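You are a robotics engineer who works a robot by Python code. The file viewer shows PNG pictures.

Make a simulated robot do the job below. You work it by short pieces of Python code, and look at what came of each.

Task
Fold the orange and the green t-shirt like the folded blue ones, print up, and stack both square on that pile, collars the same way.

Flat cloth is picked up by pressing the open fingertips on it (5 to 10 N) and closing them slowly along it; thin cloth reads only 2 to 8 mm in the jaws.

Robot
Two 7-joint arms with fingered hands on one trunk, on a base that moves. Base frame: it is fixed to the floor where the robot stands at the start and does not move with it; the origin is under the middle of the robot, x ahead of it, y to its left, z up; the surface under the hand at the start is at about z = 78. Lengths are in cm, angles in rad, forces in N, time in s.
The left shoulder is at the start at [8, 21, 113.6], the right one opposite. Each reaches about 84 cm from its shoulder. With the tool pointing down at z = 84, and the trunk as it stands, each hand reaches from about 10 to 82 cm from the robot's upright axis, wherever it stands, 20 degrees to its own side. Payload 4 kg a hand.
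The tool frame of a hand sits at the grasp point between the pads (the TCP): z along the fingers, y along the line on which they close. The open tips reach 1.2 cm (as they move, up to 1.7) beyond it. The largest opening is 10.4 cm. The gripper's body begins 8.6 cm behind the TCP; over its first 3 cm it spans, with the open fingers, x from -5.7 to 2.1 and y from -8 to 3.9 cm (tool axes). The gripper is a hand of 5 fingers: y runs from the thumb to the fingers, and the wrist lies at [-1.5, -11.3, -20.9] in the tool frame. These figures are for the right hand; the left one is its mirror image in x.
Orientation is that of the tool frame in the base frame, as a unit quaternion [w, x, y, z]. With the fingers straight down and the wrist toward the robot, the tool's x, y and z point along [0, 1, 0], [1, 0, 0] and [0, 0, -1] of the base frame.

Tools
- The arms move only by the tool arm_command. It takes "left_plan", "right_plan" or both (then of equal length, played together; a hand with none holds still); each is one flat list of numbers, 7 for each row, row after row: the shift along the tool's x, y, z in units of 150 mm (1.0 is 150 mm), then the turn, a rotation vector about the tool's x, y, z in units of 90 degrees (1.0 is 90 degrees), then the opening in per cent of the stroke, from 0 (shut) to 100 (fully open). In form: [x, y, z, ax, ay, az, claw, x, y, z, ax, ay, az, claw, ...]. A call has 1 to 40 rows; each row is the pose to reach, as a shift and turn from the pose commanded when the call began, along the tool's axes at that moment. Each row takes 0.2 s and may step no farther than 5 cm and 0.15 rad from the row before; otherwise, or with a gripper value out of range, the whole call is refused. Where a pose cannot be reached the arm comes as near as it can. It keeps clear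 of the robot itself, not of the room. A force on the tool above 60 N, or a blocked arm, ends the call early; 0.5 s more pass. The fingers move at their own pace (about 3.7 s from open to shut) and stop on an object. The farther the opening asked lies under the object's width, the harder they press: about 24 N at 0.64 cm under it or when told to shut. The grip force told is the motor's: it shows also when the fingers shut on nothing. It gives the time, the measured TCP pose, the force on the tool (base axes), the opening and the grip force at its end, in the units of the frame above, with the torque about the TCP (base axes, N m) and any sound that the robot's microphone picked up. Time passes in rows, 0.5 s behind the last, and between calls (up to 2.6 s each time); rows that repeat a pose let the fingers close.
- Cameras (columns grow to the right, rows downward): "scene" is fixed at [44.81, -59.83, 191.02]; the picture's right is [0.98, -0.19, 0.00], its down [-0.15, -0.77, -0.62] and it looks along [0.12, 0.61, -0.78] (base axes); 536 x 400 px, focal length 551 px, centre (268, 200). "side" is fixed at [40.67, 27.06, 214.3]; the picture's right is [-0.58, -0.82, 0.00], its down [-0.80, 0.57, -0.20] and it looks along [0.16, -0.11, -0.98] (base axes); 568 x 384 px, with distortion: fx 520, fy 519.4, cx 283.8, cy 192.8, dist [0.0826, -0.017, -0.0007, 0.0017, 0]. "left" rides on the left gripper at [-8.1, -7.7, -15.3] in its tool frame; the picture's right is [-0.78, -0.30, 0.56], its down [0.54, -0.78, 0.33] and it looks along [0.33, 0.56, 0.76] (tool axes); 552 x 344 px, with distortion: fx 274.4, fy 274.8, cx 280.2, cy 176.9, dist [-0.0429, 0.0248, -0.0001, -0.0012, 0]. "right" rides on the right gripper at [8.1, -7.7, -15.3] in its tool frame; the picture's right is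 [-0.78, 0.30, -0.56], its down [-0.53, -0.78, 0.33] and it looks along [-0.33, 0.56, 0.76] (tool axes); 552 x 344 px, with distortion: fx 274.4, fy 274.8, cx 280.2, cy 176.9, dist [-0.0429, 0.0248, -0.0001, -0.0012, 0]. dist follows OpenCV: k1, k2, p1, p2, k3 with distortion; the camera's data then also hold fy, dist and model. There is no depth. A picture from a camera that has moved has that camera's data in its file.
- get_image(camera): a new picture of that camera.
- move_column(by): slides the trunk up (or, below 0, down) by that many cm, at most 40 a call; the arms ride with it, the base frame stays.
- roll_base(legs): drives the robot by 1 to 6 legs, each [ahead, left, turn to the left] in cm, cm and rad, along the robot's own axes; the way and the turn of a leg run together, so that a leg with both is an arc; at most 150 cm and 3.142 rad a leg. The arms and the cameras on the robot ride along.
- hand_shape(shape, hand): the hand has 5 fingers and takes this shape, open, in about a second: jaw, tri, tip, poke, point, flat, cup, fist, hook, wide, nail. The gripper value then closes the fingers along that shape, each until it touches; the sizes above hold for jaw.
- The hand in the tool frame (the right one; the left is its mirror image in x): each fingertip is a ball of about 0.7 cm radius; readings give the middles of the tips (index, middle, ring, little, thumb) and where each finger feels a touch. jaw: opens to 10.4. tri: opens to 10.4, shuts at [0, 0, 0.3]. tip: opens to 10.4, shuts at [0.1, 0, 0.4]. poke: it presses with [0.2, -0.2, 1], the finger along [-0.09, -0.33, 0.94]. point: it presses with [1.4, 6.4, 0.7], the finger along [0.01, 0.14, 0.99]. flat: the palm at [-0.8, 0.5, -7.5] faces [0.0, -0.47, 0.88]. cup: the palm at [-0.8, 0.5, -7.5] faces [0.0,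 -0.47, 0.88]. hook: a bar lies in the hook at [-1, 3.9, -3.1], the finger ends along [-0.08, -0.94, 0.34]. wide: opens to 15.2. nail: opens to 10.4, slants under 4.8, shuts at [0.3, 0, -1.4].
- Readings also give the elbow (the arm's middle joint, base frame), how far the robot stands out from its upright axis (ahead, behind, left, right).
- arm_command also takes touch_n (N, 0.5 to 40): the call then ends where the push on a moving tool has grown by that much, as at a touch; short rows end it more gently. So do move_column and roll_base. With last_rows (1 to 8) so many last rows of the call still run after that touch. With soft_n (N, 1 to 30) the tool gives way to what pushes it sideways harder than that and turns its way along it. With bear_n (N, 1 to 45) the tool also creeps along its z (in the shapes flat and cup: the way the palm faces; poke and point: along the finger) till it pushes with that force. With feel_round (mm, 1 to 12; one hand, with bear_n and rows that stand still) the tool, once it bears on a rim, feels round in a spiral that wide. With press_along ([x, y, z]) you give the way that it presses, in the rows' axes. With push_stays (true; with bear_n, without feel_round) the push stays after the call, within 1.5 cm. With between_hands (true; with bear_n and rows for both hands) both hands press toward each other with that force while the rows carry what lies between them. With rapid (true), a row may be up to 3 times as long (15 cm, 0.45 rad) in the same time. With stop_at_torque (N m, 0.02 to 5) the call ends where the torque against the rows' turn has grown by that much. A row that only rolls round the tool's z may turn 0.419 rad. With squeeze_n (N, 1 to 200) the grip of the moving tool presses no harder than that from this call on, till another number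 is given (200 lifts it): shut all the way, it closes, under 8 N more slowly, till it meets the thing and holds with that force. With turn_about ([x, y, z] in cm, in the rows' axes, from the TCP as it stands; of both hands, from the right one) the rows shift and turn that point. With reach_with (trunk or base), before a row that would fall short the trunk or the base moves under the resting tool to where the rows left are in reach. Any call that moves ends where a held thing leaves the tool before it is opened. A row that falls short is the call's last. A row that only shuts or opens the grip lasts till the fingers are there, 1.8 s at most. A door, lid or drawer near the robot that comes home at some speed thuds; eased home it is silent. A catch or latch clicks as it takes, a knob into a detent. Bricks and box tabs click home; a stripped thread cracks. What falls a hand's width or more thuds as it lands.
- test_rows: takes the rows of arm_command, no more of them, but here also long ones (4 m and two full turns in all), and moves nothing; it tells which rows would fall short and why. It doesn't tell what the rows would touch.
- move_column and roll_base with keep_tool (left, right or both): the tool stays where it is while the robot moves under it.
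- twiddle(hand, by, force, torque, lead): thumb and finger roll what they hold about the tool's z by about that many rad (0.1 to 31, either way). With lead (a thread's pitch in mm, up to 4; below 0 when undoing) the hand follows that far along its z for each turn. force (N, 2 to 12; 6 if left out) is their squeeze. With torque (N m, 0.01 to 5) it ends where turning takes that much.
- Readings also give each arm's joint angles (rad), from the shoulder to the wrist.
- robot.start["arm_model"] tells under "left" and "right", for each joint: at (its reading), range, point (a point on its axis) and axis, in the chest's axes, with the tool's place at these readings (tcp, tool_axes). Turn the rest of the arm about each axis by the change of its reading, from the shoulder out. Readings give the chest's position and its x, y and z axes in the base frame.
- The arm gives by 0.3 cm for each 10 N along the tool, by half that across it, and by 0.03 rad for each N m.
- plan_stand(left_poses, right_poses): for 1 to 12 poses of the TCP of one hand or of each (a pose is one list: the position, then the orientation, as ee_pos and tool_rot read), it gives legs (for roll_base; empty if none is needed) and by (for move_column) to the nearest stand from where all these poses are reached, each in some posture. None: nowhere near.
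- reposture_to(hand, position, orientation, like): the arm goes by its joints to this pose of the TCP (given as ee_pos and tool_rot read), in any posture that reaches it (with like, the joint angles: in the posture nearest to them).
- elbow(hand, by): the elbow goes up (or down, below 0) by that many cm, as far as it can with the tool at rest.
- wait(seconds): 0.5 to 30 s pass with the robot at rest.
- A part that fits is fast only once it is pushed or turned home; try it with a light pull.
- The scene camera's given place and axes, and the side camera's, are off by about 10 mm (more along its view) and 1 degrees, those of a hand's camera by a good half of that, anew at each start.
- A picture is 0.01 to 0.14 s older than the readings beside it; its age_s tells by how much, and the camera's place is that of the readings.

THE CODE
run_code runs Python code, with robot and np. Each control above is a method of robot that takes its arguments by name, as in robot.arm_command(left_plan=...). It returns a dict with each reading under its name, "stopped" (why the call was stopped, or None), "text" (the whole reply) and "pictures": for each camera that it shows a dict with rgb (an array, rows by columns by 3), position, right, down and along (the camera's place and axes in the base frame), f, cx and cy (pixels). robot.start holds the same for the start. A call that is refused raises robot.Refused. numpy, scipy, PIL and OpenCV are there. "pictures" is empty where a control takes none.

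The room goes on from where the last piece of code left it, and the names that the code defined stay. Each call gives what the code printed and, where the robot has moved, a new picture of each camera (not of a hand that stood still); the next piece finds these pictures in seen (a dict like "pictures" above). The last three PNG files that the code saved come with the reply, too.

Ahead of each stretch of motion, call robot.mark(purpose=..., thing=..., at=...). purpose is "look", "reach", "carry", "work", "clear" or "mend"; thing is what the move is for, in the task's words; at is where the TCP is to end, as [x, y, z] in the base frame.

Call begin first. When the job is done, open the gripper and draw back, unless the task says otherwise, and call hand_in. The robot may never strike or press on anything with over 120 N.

Request:
begin()

```text
The code runs in /workdir/runs/start0.
time_s: 0.0
left_ee_pos: [32.65, 45.76, 106.12]
left_tool_rot: [0.0, 0.707, 0.707, -0.001]
left_wrist_force: [0.0, 0.0, 0.0]
left_wrist_torque: [0.0, 0.0, 0.0]
left_opening: 10.37
left_finger_force: 0.0
left_shape: jaw
left_fingertips: [[-0.64, 5.77, 0.3], [1.07, 5.91, 0.43], [2.81, 5.98, 0.02], [4.24, 5.72, -1.92], [-0.02, -5.88, 0.26]]
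left_joint angles: [1.637, 1.223, -0.606, 1.88, 1.424, -1.922, -0.019]
left_elbow: [5.0, 48.5, 101.8]
right_ee_pos: [47.99, -1.21, 107.1]
right_tool_rot: [0.001, 0.707, 0.707, -0.002]
right_wrist_force: [0.0, 0.0, 0.0]
right_wrist_torque: [0.0, 0.0, 0.0]
right_opening: 10.37
right_finger_force: 0.1
right_shape: jaw
right_fingertips: [[0.63, 5.83, 0.32], [-1.12, 5.92, 0.39], [-2.78, 5.88, 0.0], [-4.29, 5.72, -1.89], [-0.07, -5.87, 0.18]]
right_joint angles: [-1.208, 1.408, 0.822, 1.695, -1.236, -1.714, -0.278]
right_elbow: [17.1, 7.0, 107.4]
trunk travel left (down, up): [-51.1, 32.9]
robot x, y, heading: [-0.04, -0.01, -0.003]
stands out: [56.0, 27.0, 55.0, 29.0]
chest position: [0.19, 0.23, 113.56]
chest axes: [[1.0, -0.0001, -0.0017], [0.0001, 1.0, -0.002], [0.0017, 0.002, 1.0]]
at 0 s; pictures: scene, right, left, side
```

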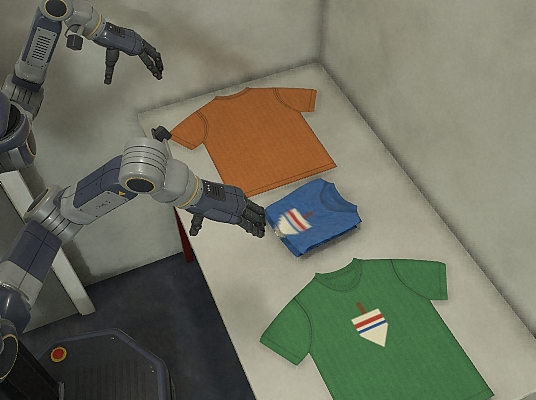

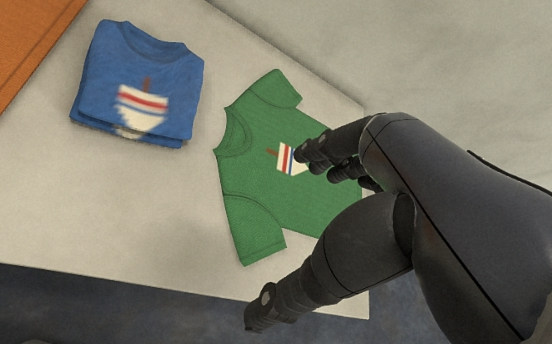

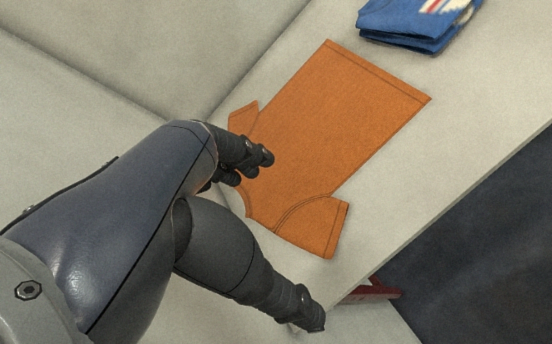

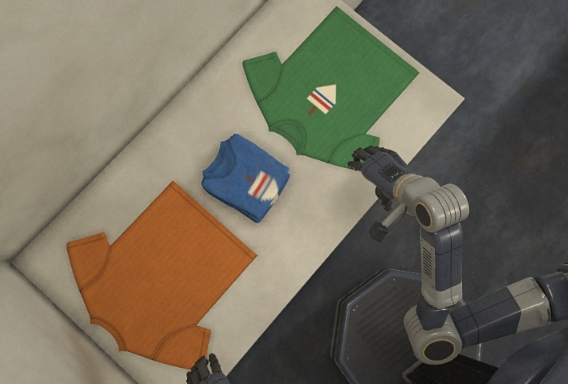

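```python
import numpy as np, cv2
from PIL import Image
S=robot.start
print(S.keys())
for k,p in S['pictures'].items():
    print(k,{a:(b if a!='rgb' else b.shape) for a,b in p.items()})
print(S['arm_model'])
for k in ['scene','side','right']:
    im=Image.fromarray(S['pictures'][k]['rgb']); im.resize((im.width*3,im.height*3),Image.LANCZOS).save(f'{k}_big.png')
```

```text
dict_keys(['stopped', 'text', 'time_s', 'left_ee_pos', 'left_tool_rot', 'left_wrist_force', 'left_wrist_torque', 'left_opening', 'left_finger_force', 'left_shape', 'left_fingertips', 'left_joint angles', 'left_elbow', 'right_ee_pos', 'right_tool_rot', 'right_wrist_force', 'right_wrist_torque', 'right_opening', 'right_finger_force', 'right_shape', 'right_fingertips', 'right_joint angles', 'right_elbow', 'trunk travel left (down, up)', 'robot x, y, heading', 'stands out', 'chest position', 'chest axes', 'pictures', 'arm_model'])
scene {'position': array([ 44.81, -59.83, 191.02]), 'right': array([ 0.9822, -0.1876,  0.    ]), 'down': array([-0.147 , -0.7697, -0.6213]), 'along': array([ 0.1165,  0.6102, -0.7836]), 'f': 551.3, 'cx': 268.0, 'cy': 200.0, 'age_s': 0.114, 'rgb': (400, 536, 3)}
right {'position': array([ 40.36,   7.02, 122.37]), 'right': array([ 0.298 , -0.7741,  0.5585]), 'down': array([-0.7774, -0.5363, -0.3286]), 'along': array([ 0.5539, -0.3363, -0.7616]), 'f': 274.4, 'cx': 280.2, 'cy': 176.9, 'fy': 274.8, 'dist': array([-0.0429,  0.0248, -0.0001, -0.0012,  0.    ]), 'model': 'radial', 'age_s': 0.024, 'rgb': (344, 552, 3)}
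left {'position': array([ 24.94,  37.73, 121.3 ]), 'right': array([-0.2973, -0.7771, -0.5546]), 'down': array([-0.7774,  0.5342, -0.3319]), 'along': array([ 0.5543,  0.3325, -0.763 ]), 'f': 274.4, 'cx': 280.2, 'cy': 176.9, 'fy': 274.8, 'dist': array([-0.0429,  0.0248, -0.0001, -0.0012,  0.    ]), 'model': 'radial', 'age_s': 0.052, 'rgb': (344, 552, 3)}
side {'position': array([ 40.67,  27.06, 214.3 ]), 'right': array([-0.5775, -0.8164,  0.    ]), 'down': array([-0.8004,  0.5662, -0.1969]), 'along': array([ 0.1608, -0.1137, -0.9804]), 'f': 520.0, 'cx': 283.8, 'cy': 192.8, 'fy': 519.4, 'dist': array([ 0.0826, -0.017 , -0.0007,  0.0017,  0.    ]), 'model': 'radial', 'age_s': 0.069, 'rgb': (384, 568, 3)}
{'left': {'at': [1.63677, 1.22382, -0.60598, 1.87885, 1.42489, -1.92143, -0.01868], 'range': [[-1.8675, 1.8675], [-1.15192, 2.16421], [-2.56563, 2.56563], [0.03491, 2.56563], [-2.86234, 2.86234], [-2.00713, 2.00713], [-3.00197, 3.00197]], 'point': [[7.8, 20.76, 7.07], [7.81, 20.77, 0.07], [7.26, 29.22, -2.98], [4.87, 48.31, -11.63], [9.85, 46.48, -3.39], [20.9, 46.79, 13.76], [25.12, 46.8, 8.18]], 'axis': [[-0.0017, -0.002, 1.0], [0.9978, 0.0659, 0.0018], [0.0614, -0.9391, 0.3382], [0.8338, -0.138, -0.5345], [-0.5414, -0.0152, -0.8406], [0.0145, -0.9999, 0.0087], [-0.6035, -0.0018, 0.7973]], 'slides': [False, False, False, False, False, False, False], 'tcp': [32.29, 45.34, -7.14], 'tool_axes': [[0.0003, 1.0, 0.0025], [1.0, -0.0003, 0.0021], [0.0021, 0.0025, -1.0]]}, 'right': {'at': [-1.2069, 1.40796, 0.8224, 1.69402, -1.23587, -1.71339, -0.27698], 'range': [[-1.8675, 1.8675], [-1.15192, 2.16421], [-2.56563, 2.56563], [0.03491, 2.56563], [-2.86234, 2.86234], [-2.00713, 2.00713], [-3.00197, 3.00197]], 'point': [[7.8, -21.24, 6.98], [7.81, -21.23, -0.02], [10.97, -12.93, -1.46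], [16.91, 6.76, -6.15], [22.5, 2.37, 0.59], [36.26, -3.17, 14.61], [40.48, -3.16, 9.02]], 'axis': [[0.0017, 0.002, -1.0], [0.9345, -0.3559, 0.0008], [0.3514, 0.9225, -0.1596], [0.5949, -0.3517, -0.7228], [0.6742, -0.2713, 0.6869], [-0.2178, -0.9618, -0.1661], [0.6028, 0.0013, -0.7979]], 'slides': [False, False, False, False, False, False, False], 'tcp': [47.63, -1.64, -6.3], 'tool_axes': [[-0.0005, 1.0, 0.0013], [1.0, 0.0005, 0.0012], [0.0012, 0.0013, -1.0]]}}
at 0 s; pictures: scene_big.png, side_big.png, right_big.png
```

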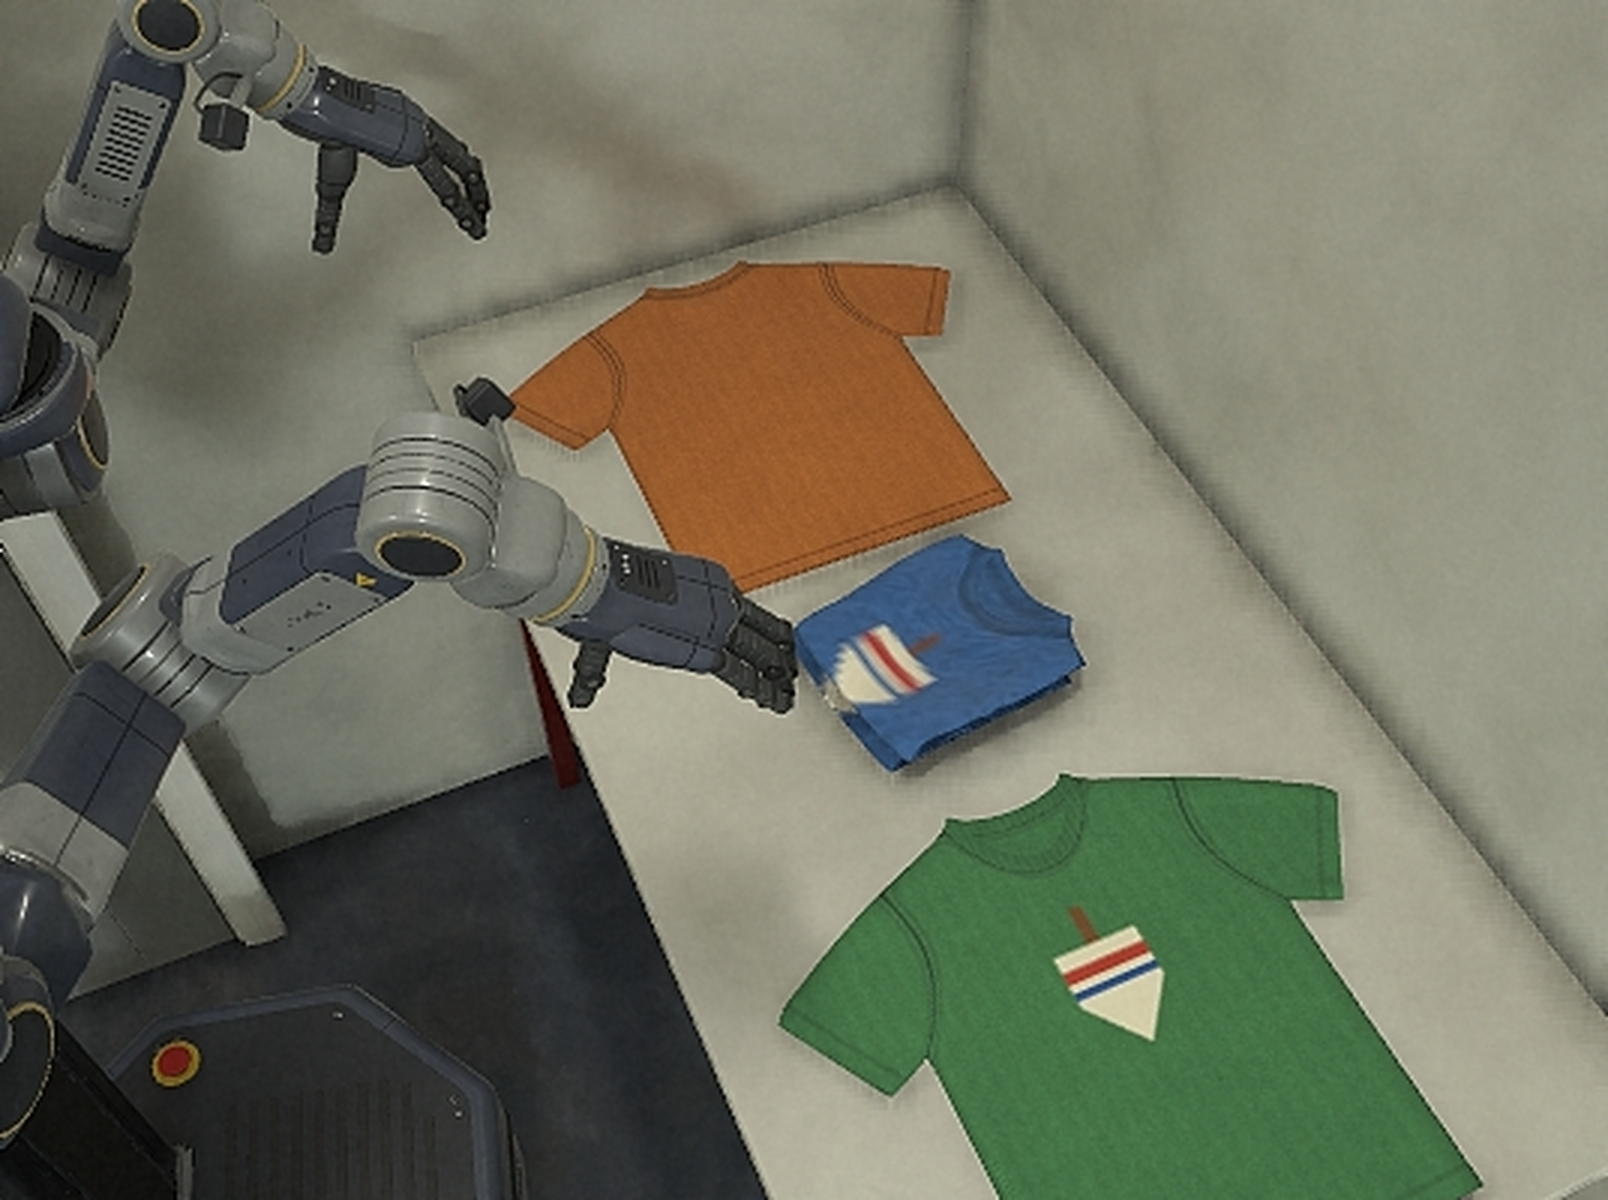

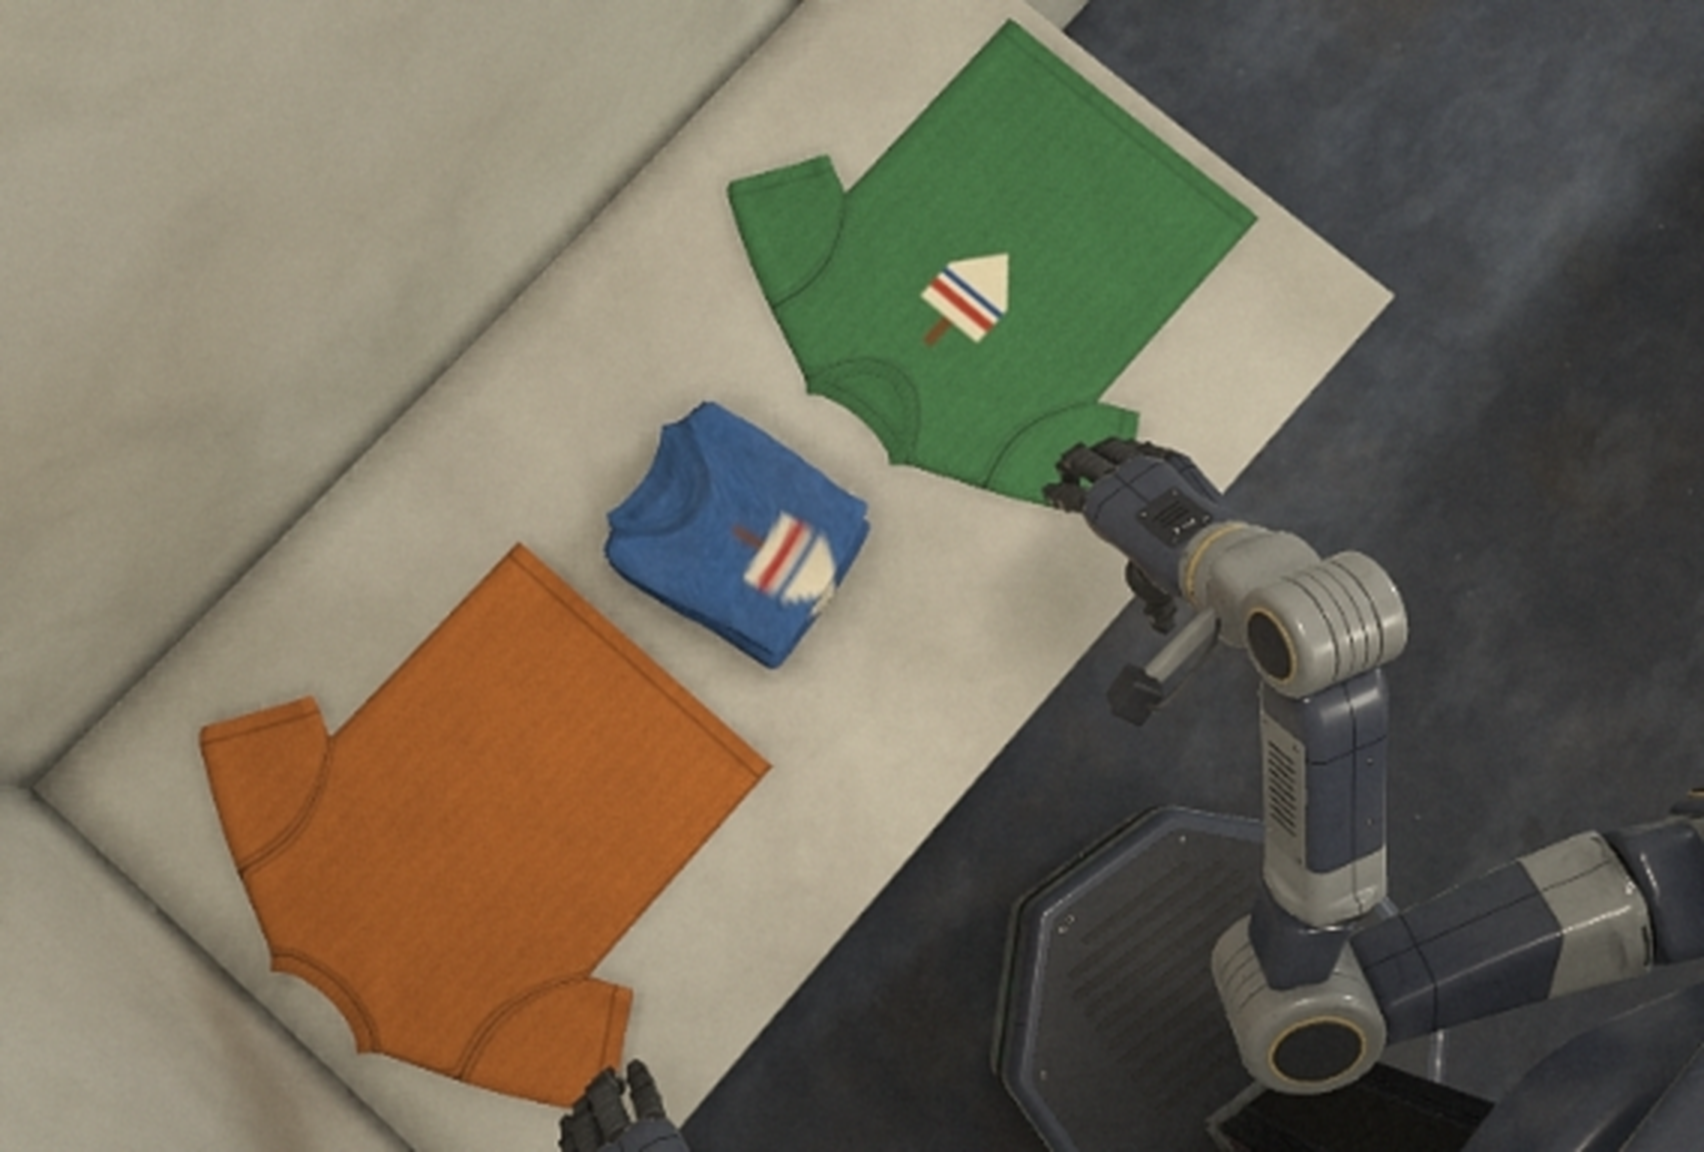

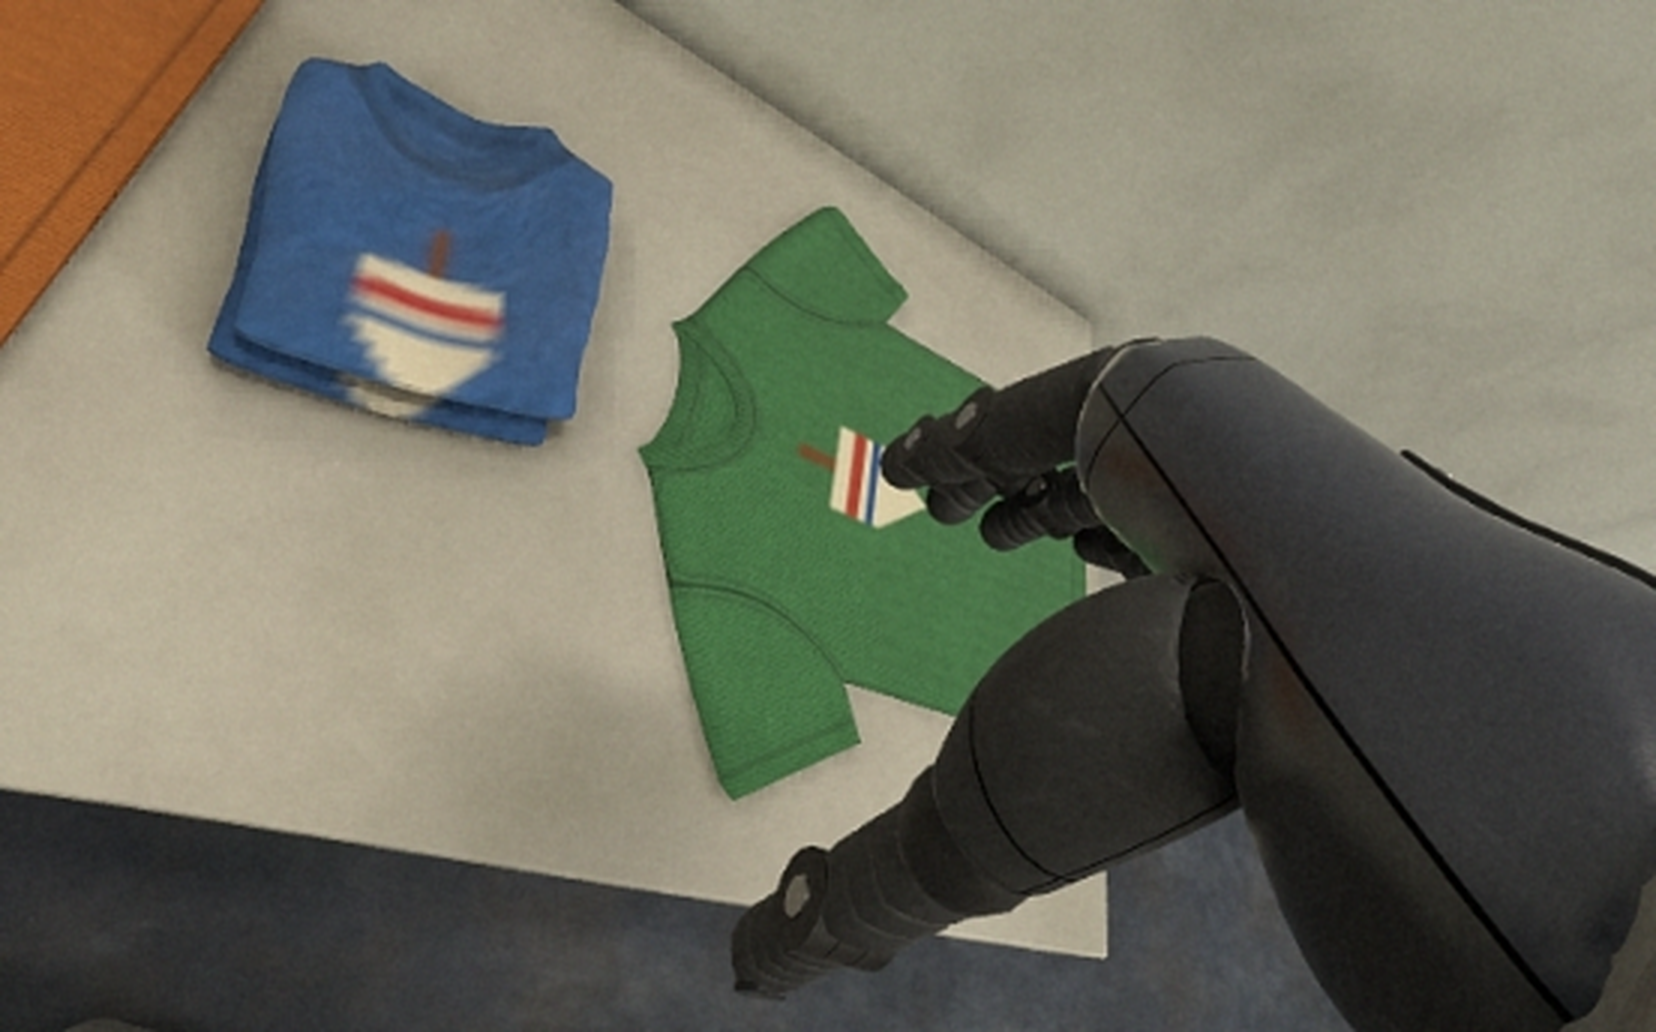

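```python
def K_of(p):
    return np.array([[p['f'],0,p['cx']],[0,p.get('fy',p['f']),p['cy']],[0,0,1.]]), np.array(p.get('dist',np.zeros(5)),float)
def Rof(p): return np.array([p['right'],p['down'],p['along']],float)
def proj(p,P):
    P=np.asarray(P,float).reshape(-1,3); K,d=K_of(p)
    c=(P-p['position'])@Rof(p).T
    x=c[:,0]/c[:,2];y=c[:,1]/c[:,2];r2=x*x+y*y
    k=1+d[0]*r2+d[1]*r2*r2+d[4]*r2**3
    xd=x*k+2*d[2]*x*y+d[3]*(r2+2*x*x); yd=y*k+d[2]*(r2+2*y*y)+2*d[3]*x*y
    uv=np.c_[K[0,0]*xd+K[0,2],K[1,1]*yd+K[1,2]]
    uv[(c[:,2]<=0)|(r2>2.5)]=-1e4
    return uv
def ray(p,uv):
    K,d=K_of(p)
    n=cv2.undistortPoints(np.array(uv,float).reshape(-1,1,2),K,d).reshape(-1,2)
    v=np.c_[n,np.ones(len(n))]@Rof(p)
    return v/np.linalg.norm(v,axis=1,keepdims=True)
def onz(p,uv,z=78.):
    v=ray(p,uv); t=(z-p['position'][2])/v[:,2]
    return p['position']+v*t[:,None]
def tri(obs):
    A=np.zeros((3,3));b=np.zeros(3)
    for p,uv in obs:
        v=ray(p,uv)[0];M=np.eye(3)-np.outer(v,v);A+=M;b+=M@p['position']
    X=np.linalg.solve(A,b)
    return X,[np.round(proj(p,X)[0]-np.array(uv),1) for p,uv in obs]
def topmap(p,xr=(35,115),yr=(-75,95),z=78.,s=8,grid=10):
    # picture: up = +x, left = +y
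    H=int((xr[1]-xr[0])*s);W=int((yr[1]-yr[0])*s)
    xs=xr[1]-(np.arange(H)+.5)/s; ys=yr[1]-(np.arange(W)+.5)/s
    X,Y=np.meshgrid(xs,ys,indexing='ij')
    uv=proj(p,np.c_[X.ravel(),Y.ravel(),np.full(X.size,z)]).astype(np.float32)
    im=cv2.remap(p['rgb'],uv[:,0].reshape(H,W),uv[:,1].reshape(H,W),cv2.INTER_CUBIC)
    im=np.ascontiguousarray(im)
    if grid:
        ov=im.copy()
        for x in range(int(np.ceil(xr[0]/grid)*grid),int(xr[1])+1,grid):
            r=int((xr[1]-x)*s);cv2.line(ov,(0,r),(W,r),(255,255,0),1);cv2.putText(im,str(x),(2,r-2),0,.45,(255,255,0),1);cv2.putText(ov,str(x),(2,r-2),0,.45,(255,255,0),1)
        for y in range(int(np.ceil(yr[0]/grid)*grid),int(yr[1])+1,grid):
            c=int((yr[1]-y)*s);cv2.line(ov,(c,0),(c,H),(255,255,0),1);cv2.putText(im,str(y),(c+2,12),0,.45,(255,255,0),1);cv2.putText(ov,str(y),(c+2,12),0,.45,(255,255,0),1)
        im=cv2.addWeighted(im,.7,ov,.3,0)
    return im
P0=S['pictures']
for k in ['scene','side']:
    Image.fromarray(topmap(P0[k],xr=(25,120),s=9)).save(f'top_{k}.png')
a=topmap(P0['left'],xr=(25,120),s=9);b=topmap(P0['right'],xr=(25,120),s=9)
c=int((95-25)*9); a[:,c:]=b[:,c:]
Image.fromarray(a).save('top_hands.png')
```

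```text
at 0 s; pictures: top_scene.png, top_side.png, top_hands.png
```

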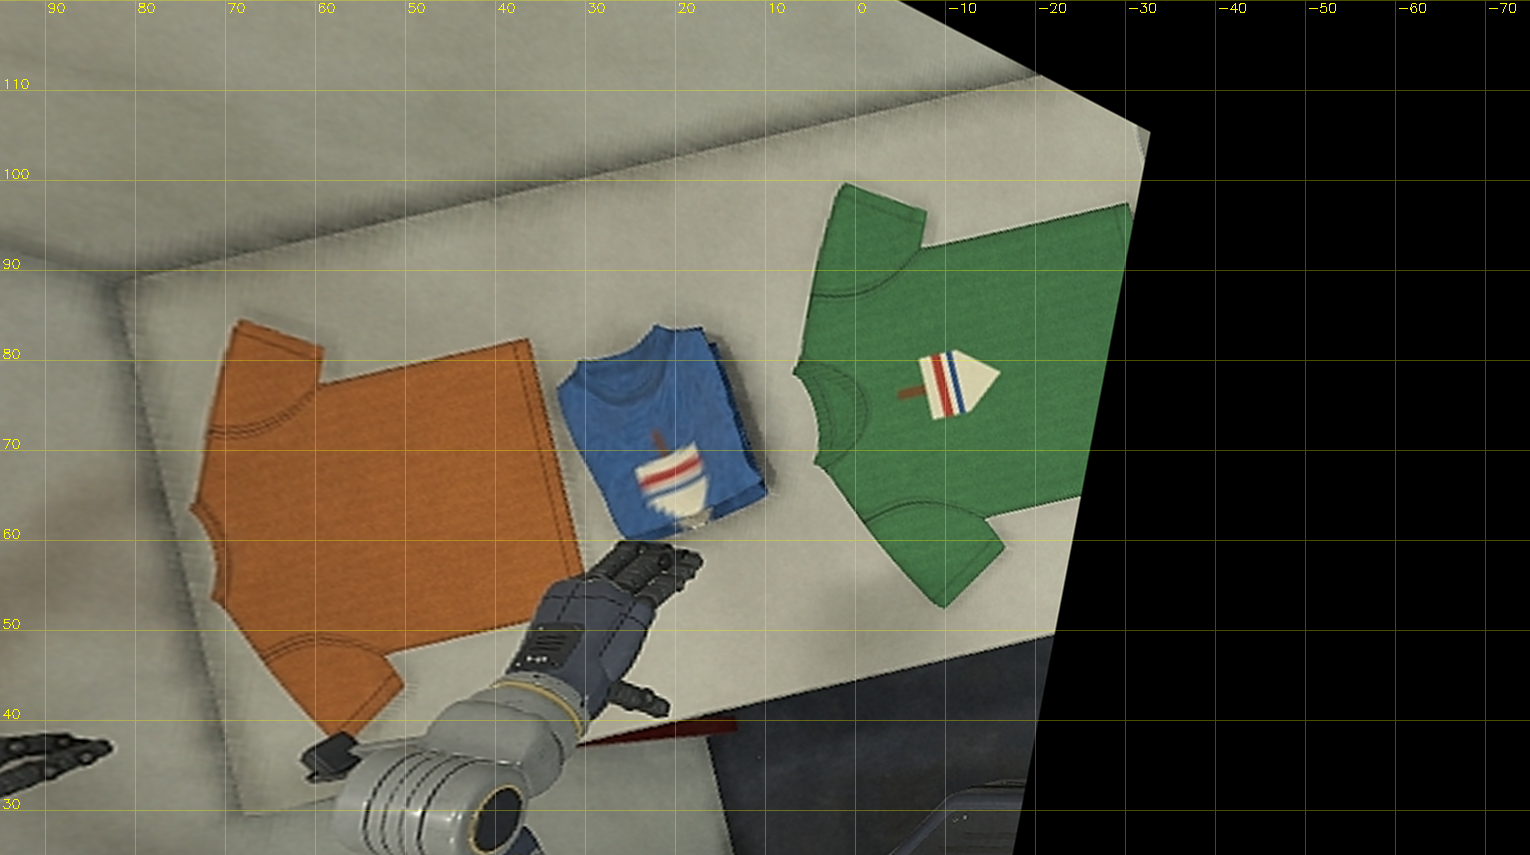

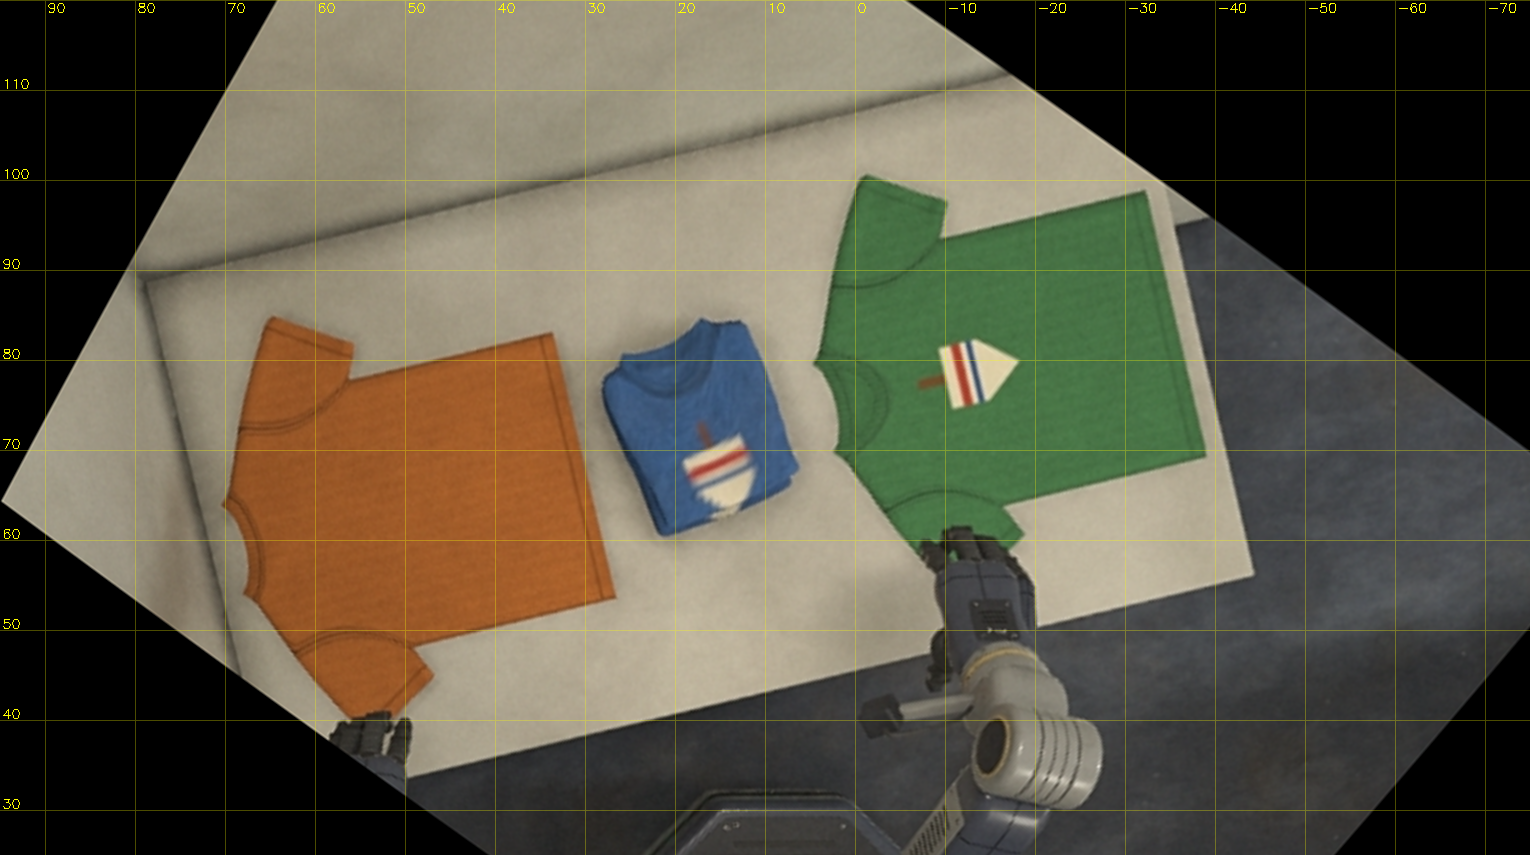

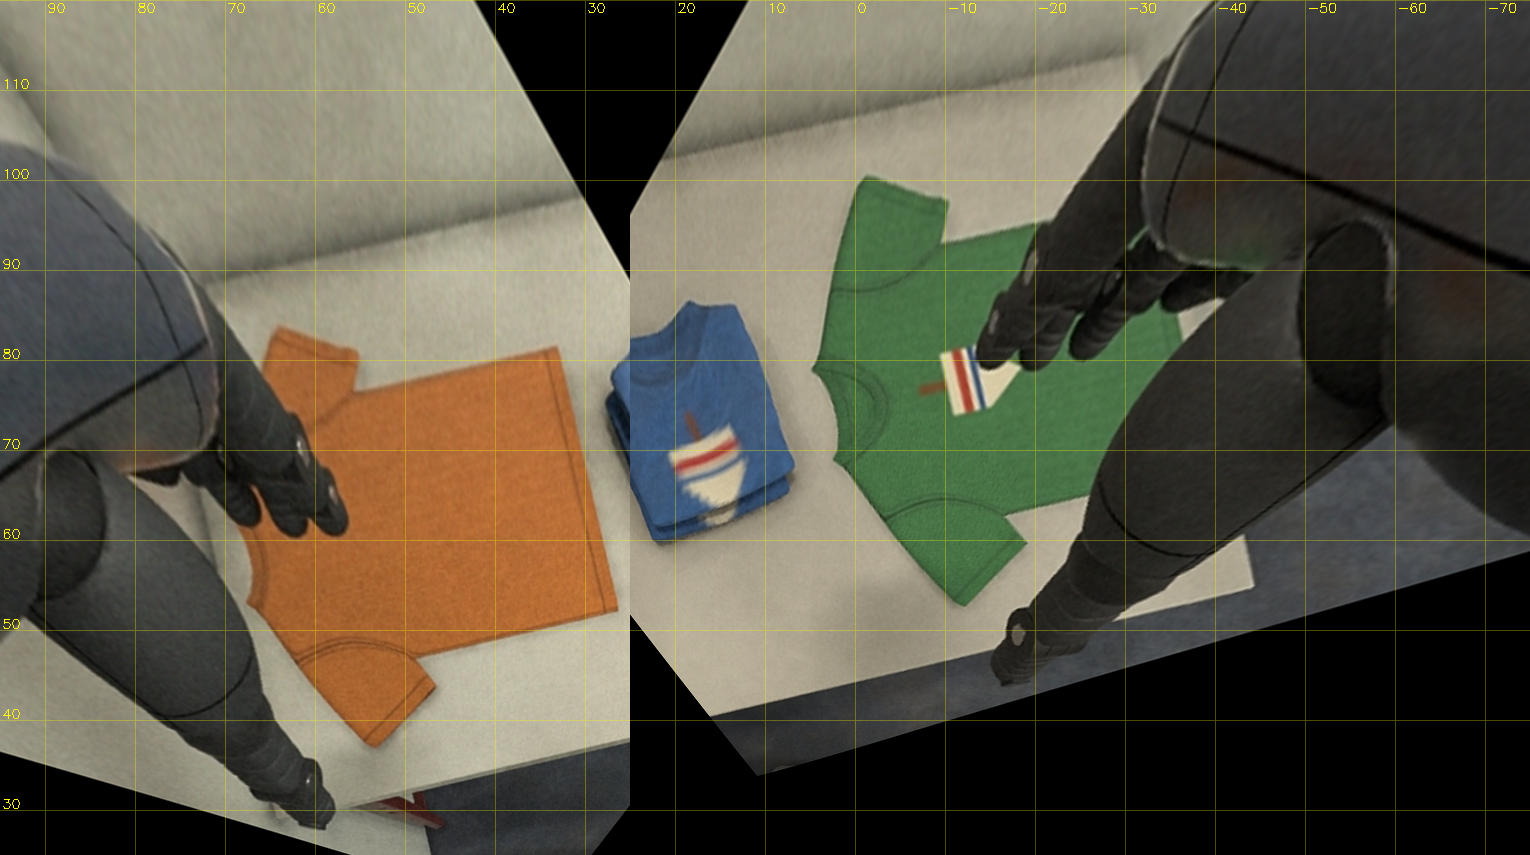

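```python
from scipy.spatial.transform import Rotation as Rot
from scipy.optimize import least_squares
def q2R(q): return Rot.from_quat([q[1],q[2],q[3],q[0]]).as_matrix()
def R2q(R):
    q=Rot.from_matrix(R).as_quat(); return [q[3],q[0],q[1],q[2]]
M={'scene':dict(o_fst=(239,319),o_fsb=(324,347),o_fa=(319,385),o_fh=(528,339),o_cf=(190,507),o_cn=(212,598),o_na=(386,655),o_nsb=(404,686),
 g_fst=(844,183),g_fsb=(927,211),g_fa=(921,248),g_fh=(1129,203),g_cf=(793,372),g_cn=(814,464),g_nst=(943,608),g_nsb=(1005,548),g_na=(986,519),g_pt=(1000,372)),
'side':dict(o_fst=(271,316),o_fsb=(354,343),o_fa=(349,380),o_fh=(552,333),o_nh=(616,597),o_cf=(222,504),o_cn=(244,594),o_na=(415,647),o_nsb=(433,676),
 g_fst=(864,175),g_fsb=(947,202),g_fa=(941,239),g_fh=(1145,191),g_nh=(1207,456),g_cf=(813,362),g_cn=(834,453),g_nsb=(1025,534),g_na=(1005,506),g_pt=(1019,361),t_fr=(1254,575)),
'left':dict(o_fst=(277,326),o_fsb=(359,351),o_fa=(354,392),o_fh=(557,347),o_nh=(618,610),o_cn=(247,604),o_na=(417,657),o_nsb=(436,687),o_nst=(374,747)),
'right':dict(g_fst=(865,176),g_fsb=(949,200),g_fa=(942,243),g_cf=(811,369),g_cn=(833,460),g_nst=(962,606),g_nsb=(1027,544),g_na=(1007,515),t_fr=(1254,586))}
obs=[]
for c,d in M.items():
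    for n,(cc,r) in d.items():
        X=[120-r/9,95-cc/9,78]; obs.append((c,n,proj(P0[c],X)[0],X))
def tips(r,h):
    return np.array(r[h+'_ee_pos'])+np.array(r[h+'_fingertips'])@q2R(r[h+'_tool_rot']).T
tl,tr=tips(S,'left'),tips(S,'right')
for c in P0:
    print(c,'L',np.round(proj(P0[c],tl),1).tolist(),'R',np.round(proj(P0[c],tr),1).tolist())
def crop(p,cx,cy,w,h,s,marks=()):
    x0,y0=int(cx-w/2),int(cy-h/2)
    im=Image.fromarray(p['rgb']).crop((x0,y0,x0+w,y0+h)).resize((w*s,h*s),Image.BICUBIC)
    a=np.array(im)
    for u,v in marks:
        cv2.drawMarker(a,(int((u-x0+.5)*s),int((v-y0+.5)*s)),(255,0,0),cv2.MARKER_CROSS,8,1)
    print('origin',x0,y0,'scale',s)
    return a
a=crop(P0['scene'],135,70,80,50,8,proj(P0['scene'],tl));b=crop(P0['scene'],230,220,90,50,8,proj(P0['scene'],tr))
c=crop(P0['side'],370,180,80,70,8,proj(P0['side'],tr));d=crop(P0['side'],205,350,90,70,8,proj(P0['side'],tl))
Image.fromarray(np.vstack([np.hstack([a,b]),np.hstack([c,d])])).save('tips.png')
Image.fromarray(crop(P0['left'],420,35,160,70,9)).save('pile_left.png')
Image.fromarray(np.hstack([crop(P0['scene'],312,218,110,100,7),crop(P0['side'],246,178,110,100,7)])).save('pile2.png')
```

```text
scene L [[157.9, 86.0], [158.1, 81.7], [157.7, 75.7], [154.9, 65.5], [107.7, 90.2]] R [[255.9, 228.9], [258.0, 236.6], [259.4, 242.8], [259.9, 243.8], [193.8, 241.2]]
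right L [[-10000.0, -10000.0], [-10000.0, -10000.0], [-10000.0, -10000.0], [-10000.0, -10000.0], [-10000.0, -10000.0]] R [[295.0, 161.1], [310.9, 172.4], [328.5, 181.9], [357.9, 186.0], [250.8, 319.8]]
left L [[265.6, 159.3], [250.2, 170.3], [231.4, 179.3], [202.2, 183.5], [311.6, 317.3]] R [[-10000.0, -10000.0], [-10000.0, -10000.0], [-10000.0, -10000.0], [-10000.0, -10000.0], [-10000.0, -10000.0]]
side L [[216.1, 361.1], [208.5, 365.7], [200.6, 371.1], [193.5, 378.3], [246.6, 415.1]] R [[354.3, 169.3], [360.6, 164.4], [367.3, 159.7], [375.0, 153.9], [390.9, 211.7]]
origin 95 45 scale 8
origin 185 195 scale 8
origin 330 145 scale 8
origin 160 315 scale 8
origin 340 0 scale 9
origin 257 168 scale 7
origin 191 128 scale 7
at 0 s; pictures: tips.png, pile_left.png, pile2.png
```

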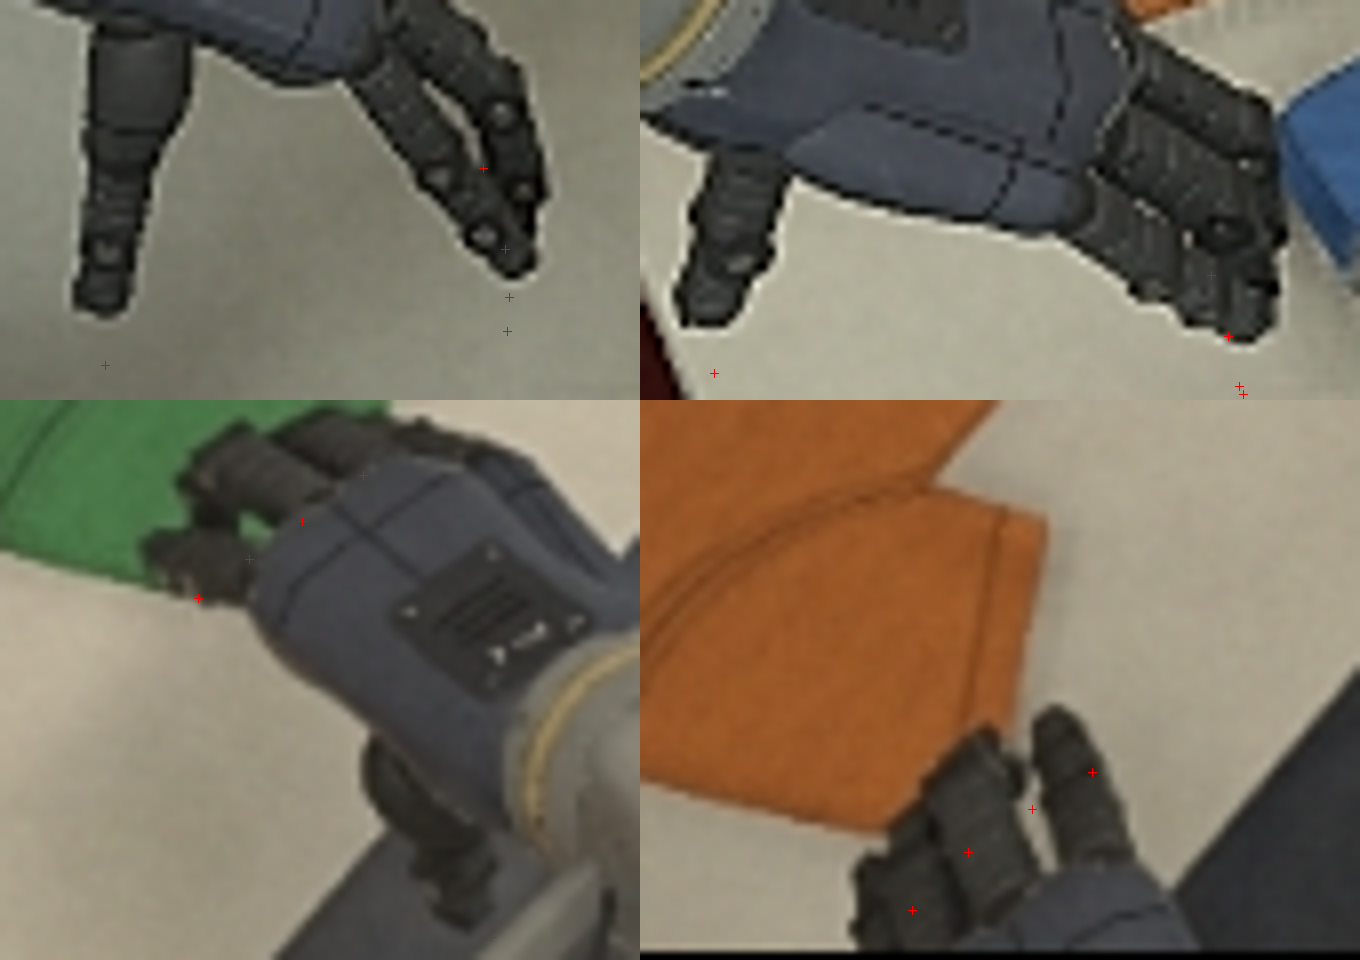

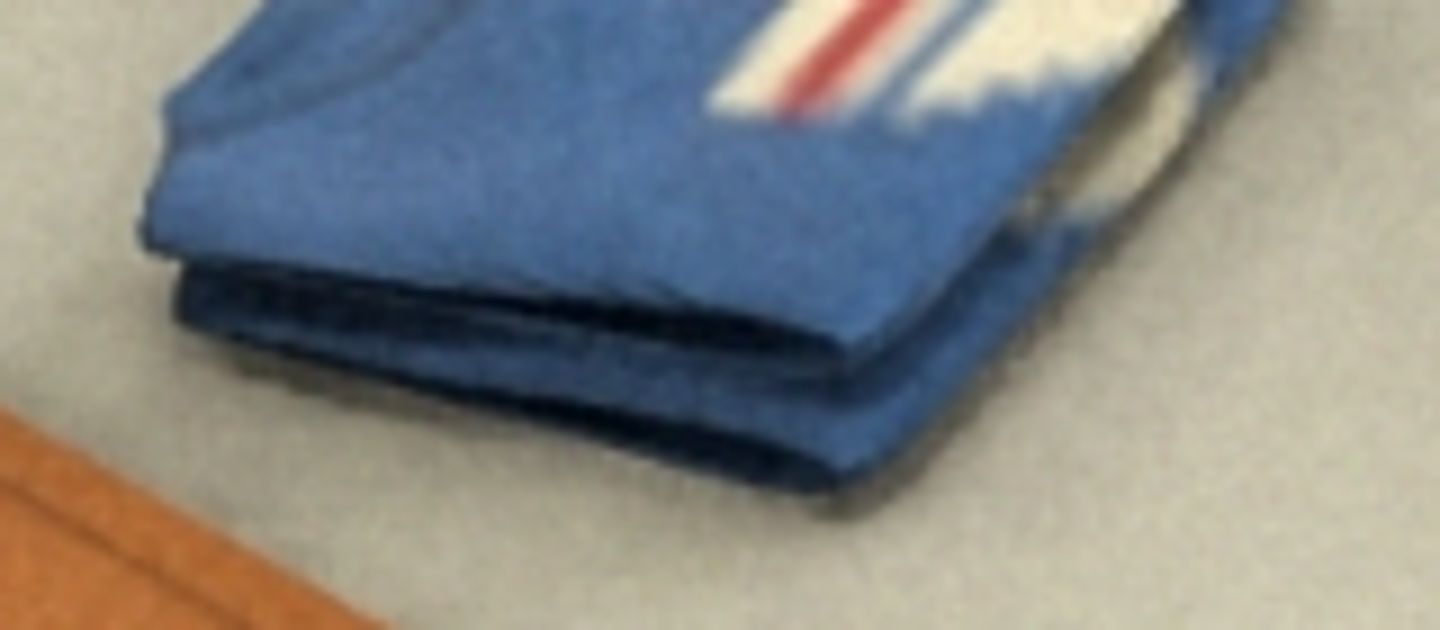

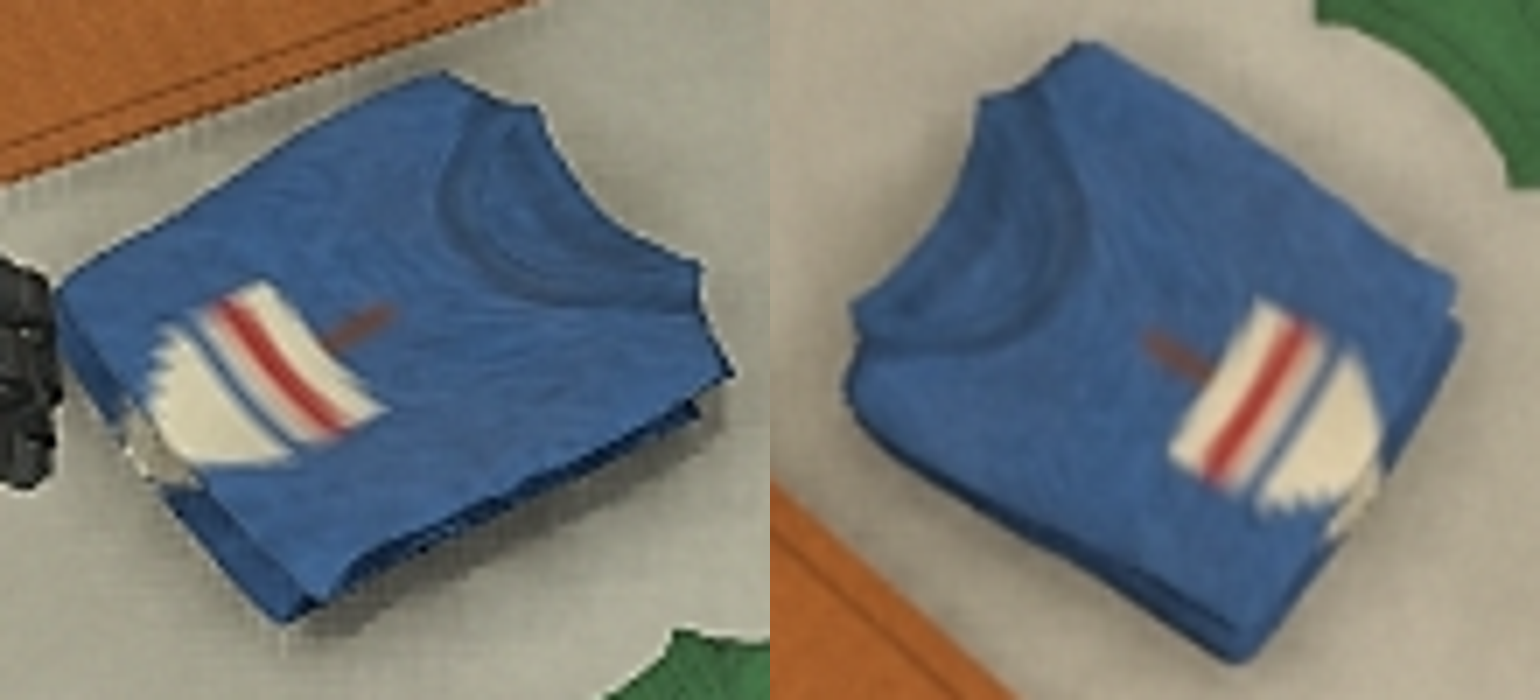

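```python
known=[('scene',tl[4],(107.25,81.5)),('scene',tl[0],(158.6,76.9)),('scene',tr[4],(192.9,232.4)),('side',tl[0],(211.1,355.1)),('side',tr[4],(387.2,207.6))]
cams=['scene','side','left','right']
names=sorted({n for _,n,_,_ in obs})
def corr(p,d):
    q=dict(p); R=Rof(p); R2=Rot.from_rotvec(d[3:6]).as_matrix()@R
    q['position']=np.array(p['position'])+d[:3]@R; q['right'],q['down'],q['along']=R2; return q
X0={n:np.mean([X for _,m,_,X in obs if m==n],0)[:2] for n in names}
def res(v):
    D={c:v[6*i:6*i+6] for i,c in enumerate(cams)}; z=v[24]; XY=v[25:].reshape(-1,2)
    C={c:corr(P0[c],D[c]) for c in cams}; r=[]
    for c,n,uv,_ in obs: r+=list((proj(C[c],[*XY[names.index(n)],z])[0]-uv)/0.6)
    for c,X,uv in known: r+=list((proj(C[c],X)[0]-uv)/1.0)
    for c in cams:
        s=1 if c in('scene','side') else .5
        r+=list(D[c][:3]/(np.array([.7,.7,1.2])*s))+list(D[c][3:]/(0.014*s))
    r.append((z-78.2)/1.)
    return np.array(r)
v0=np.r_[np.zeros(24),78.2,np.array([X0[n] for n in names]).ravel()]
sol=least_squares(res,v0); v=sol.x
CD={c:v[6*i:6*i+6] for i,c in enumerate(cams)}; print({c:np.round(d,3) for c,d in CD.items()},'z',v[24], 'rms',np.sqrt(np.mean(sol.fun**2)))
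cov=np.linalg.inv(sol.jac.T@sol.jac);print('sd z',np.sqrt(cov[24,24]),np.sqrt(np.diag(cov))[25:29])
PT={n:v[25:].reshape(-1,2)[i] for i,n in enumerate(names)}
for n in names: print(n,np.round(PT[n],1))
def cam(c,pics=None):
    pics=pics or seen
    return corr(pics[c],CD[c])
```

```text
{'scene': array([0.737, 0.523, 0.193, 0.011, 0.006, 0.003]), 'side': array([ 0.472,  0.376,  0.237,  0.006, -0.004, -0.001]), 'left': array([-0.116,  0.02 , -0.242,  0.003,  0.001,  0.005]), 'right': array([-0.041,  0.115,  0.259,  0.007,  0.003,  0.006])} z 78.46171375417451 rms 0.43903770462973085
sd z 0.3310919473900777 [0.27580614 0.22183194 0.23168693 0.20720355]
g_cf [77.9  4.7]
g_cn [67.9  2.3]
g_fa [91.5 -9.4]
g_fh [ 96.7 -32. ]
g_fsb [ 95.6 -10.1]
g_fst [98.5 -1. ]
g_na [ 62.  -16.6]
g_nh [ 67.5 -38.8]
g_nsb [ 58.9 -18.7]
g_nst [ 52.2 -11.8]
g_pt [ 78.1 -18. ]
o_cf [62.5 69.9]
o_cn [52.5 67.5]
o_fa [76.  55.8]
o_fh [81.2 33.4]
o_fsb [80.2 55.3]
o_fst [83.1 64.4]
o_na [46.7 48.7]
o_nh [52.1 26.5]
o_nsb [43.4 46.6]
o_nst [36.7 53.4]
t_fr [ 54.4 -43.9]
at 0 s; pictures: none, as the robot has not moved
```

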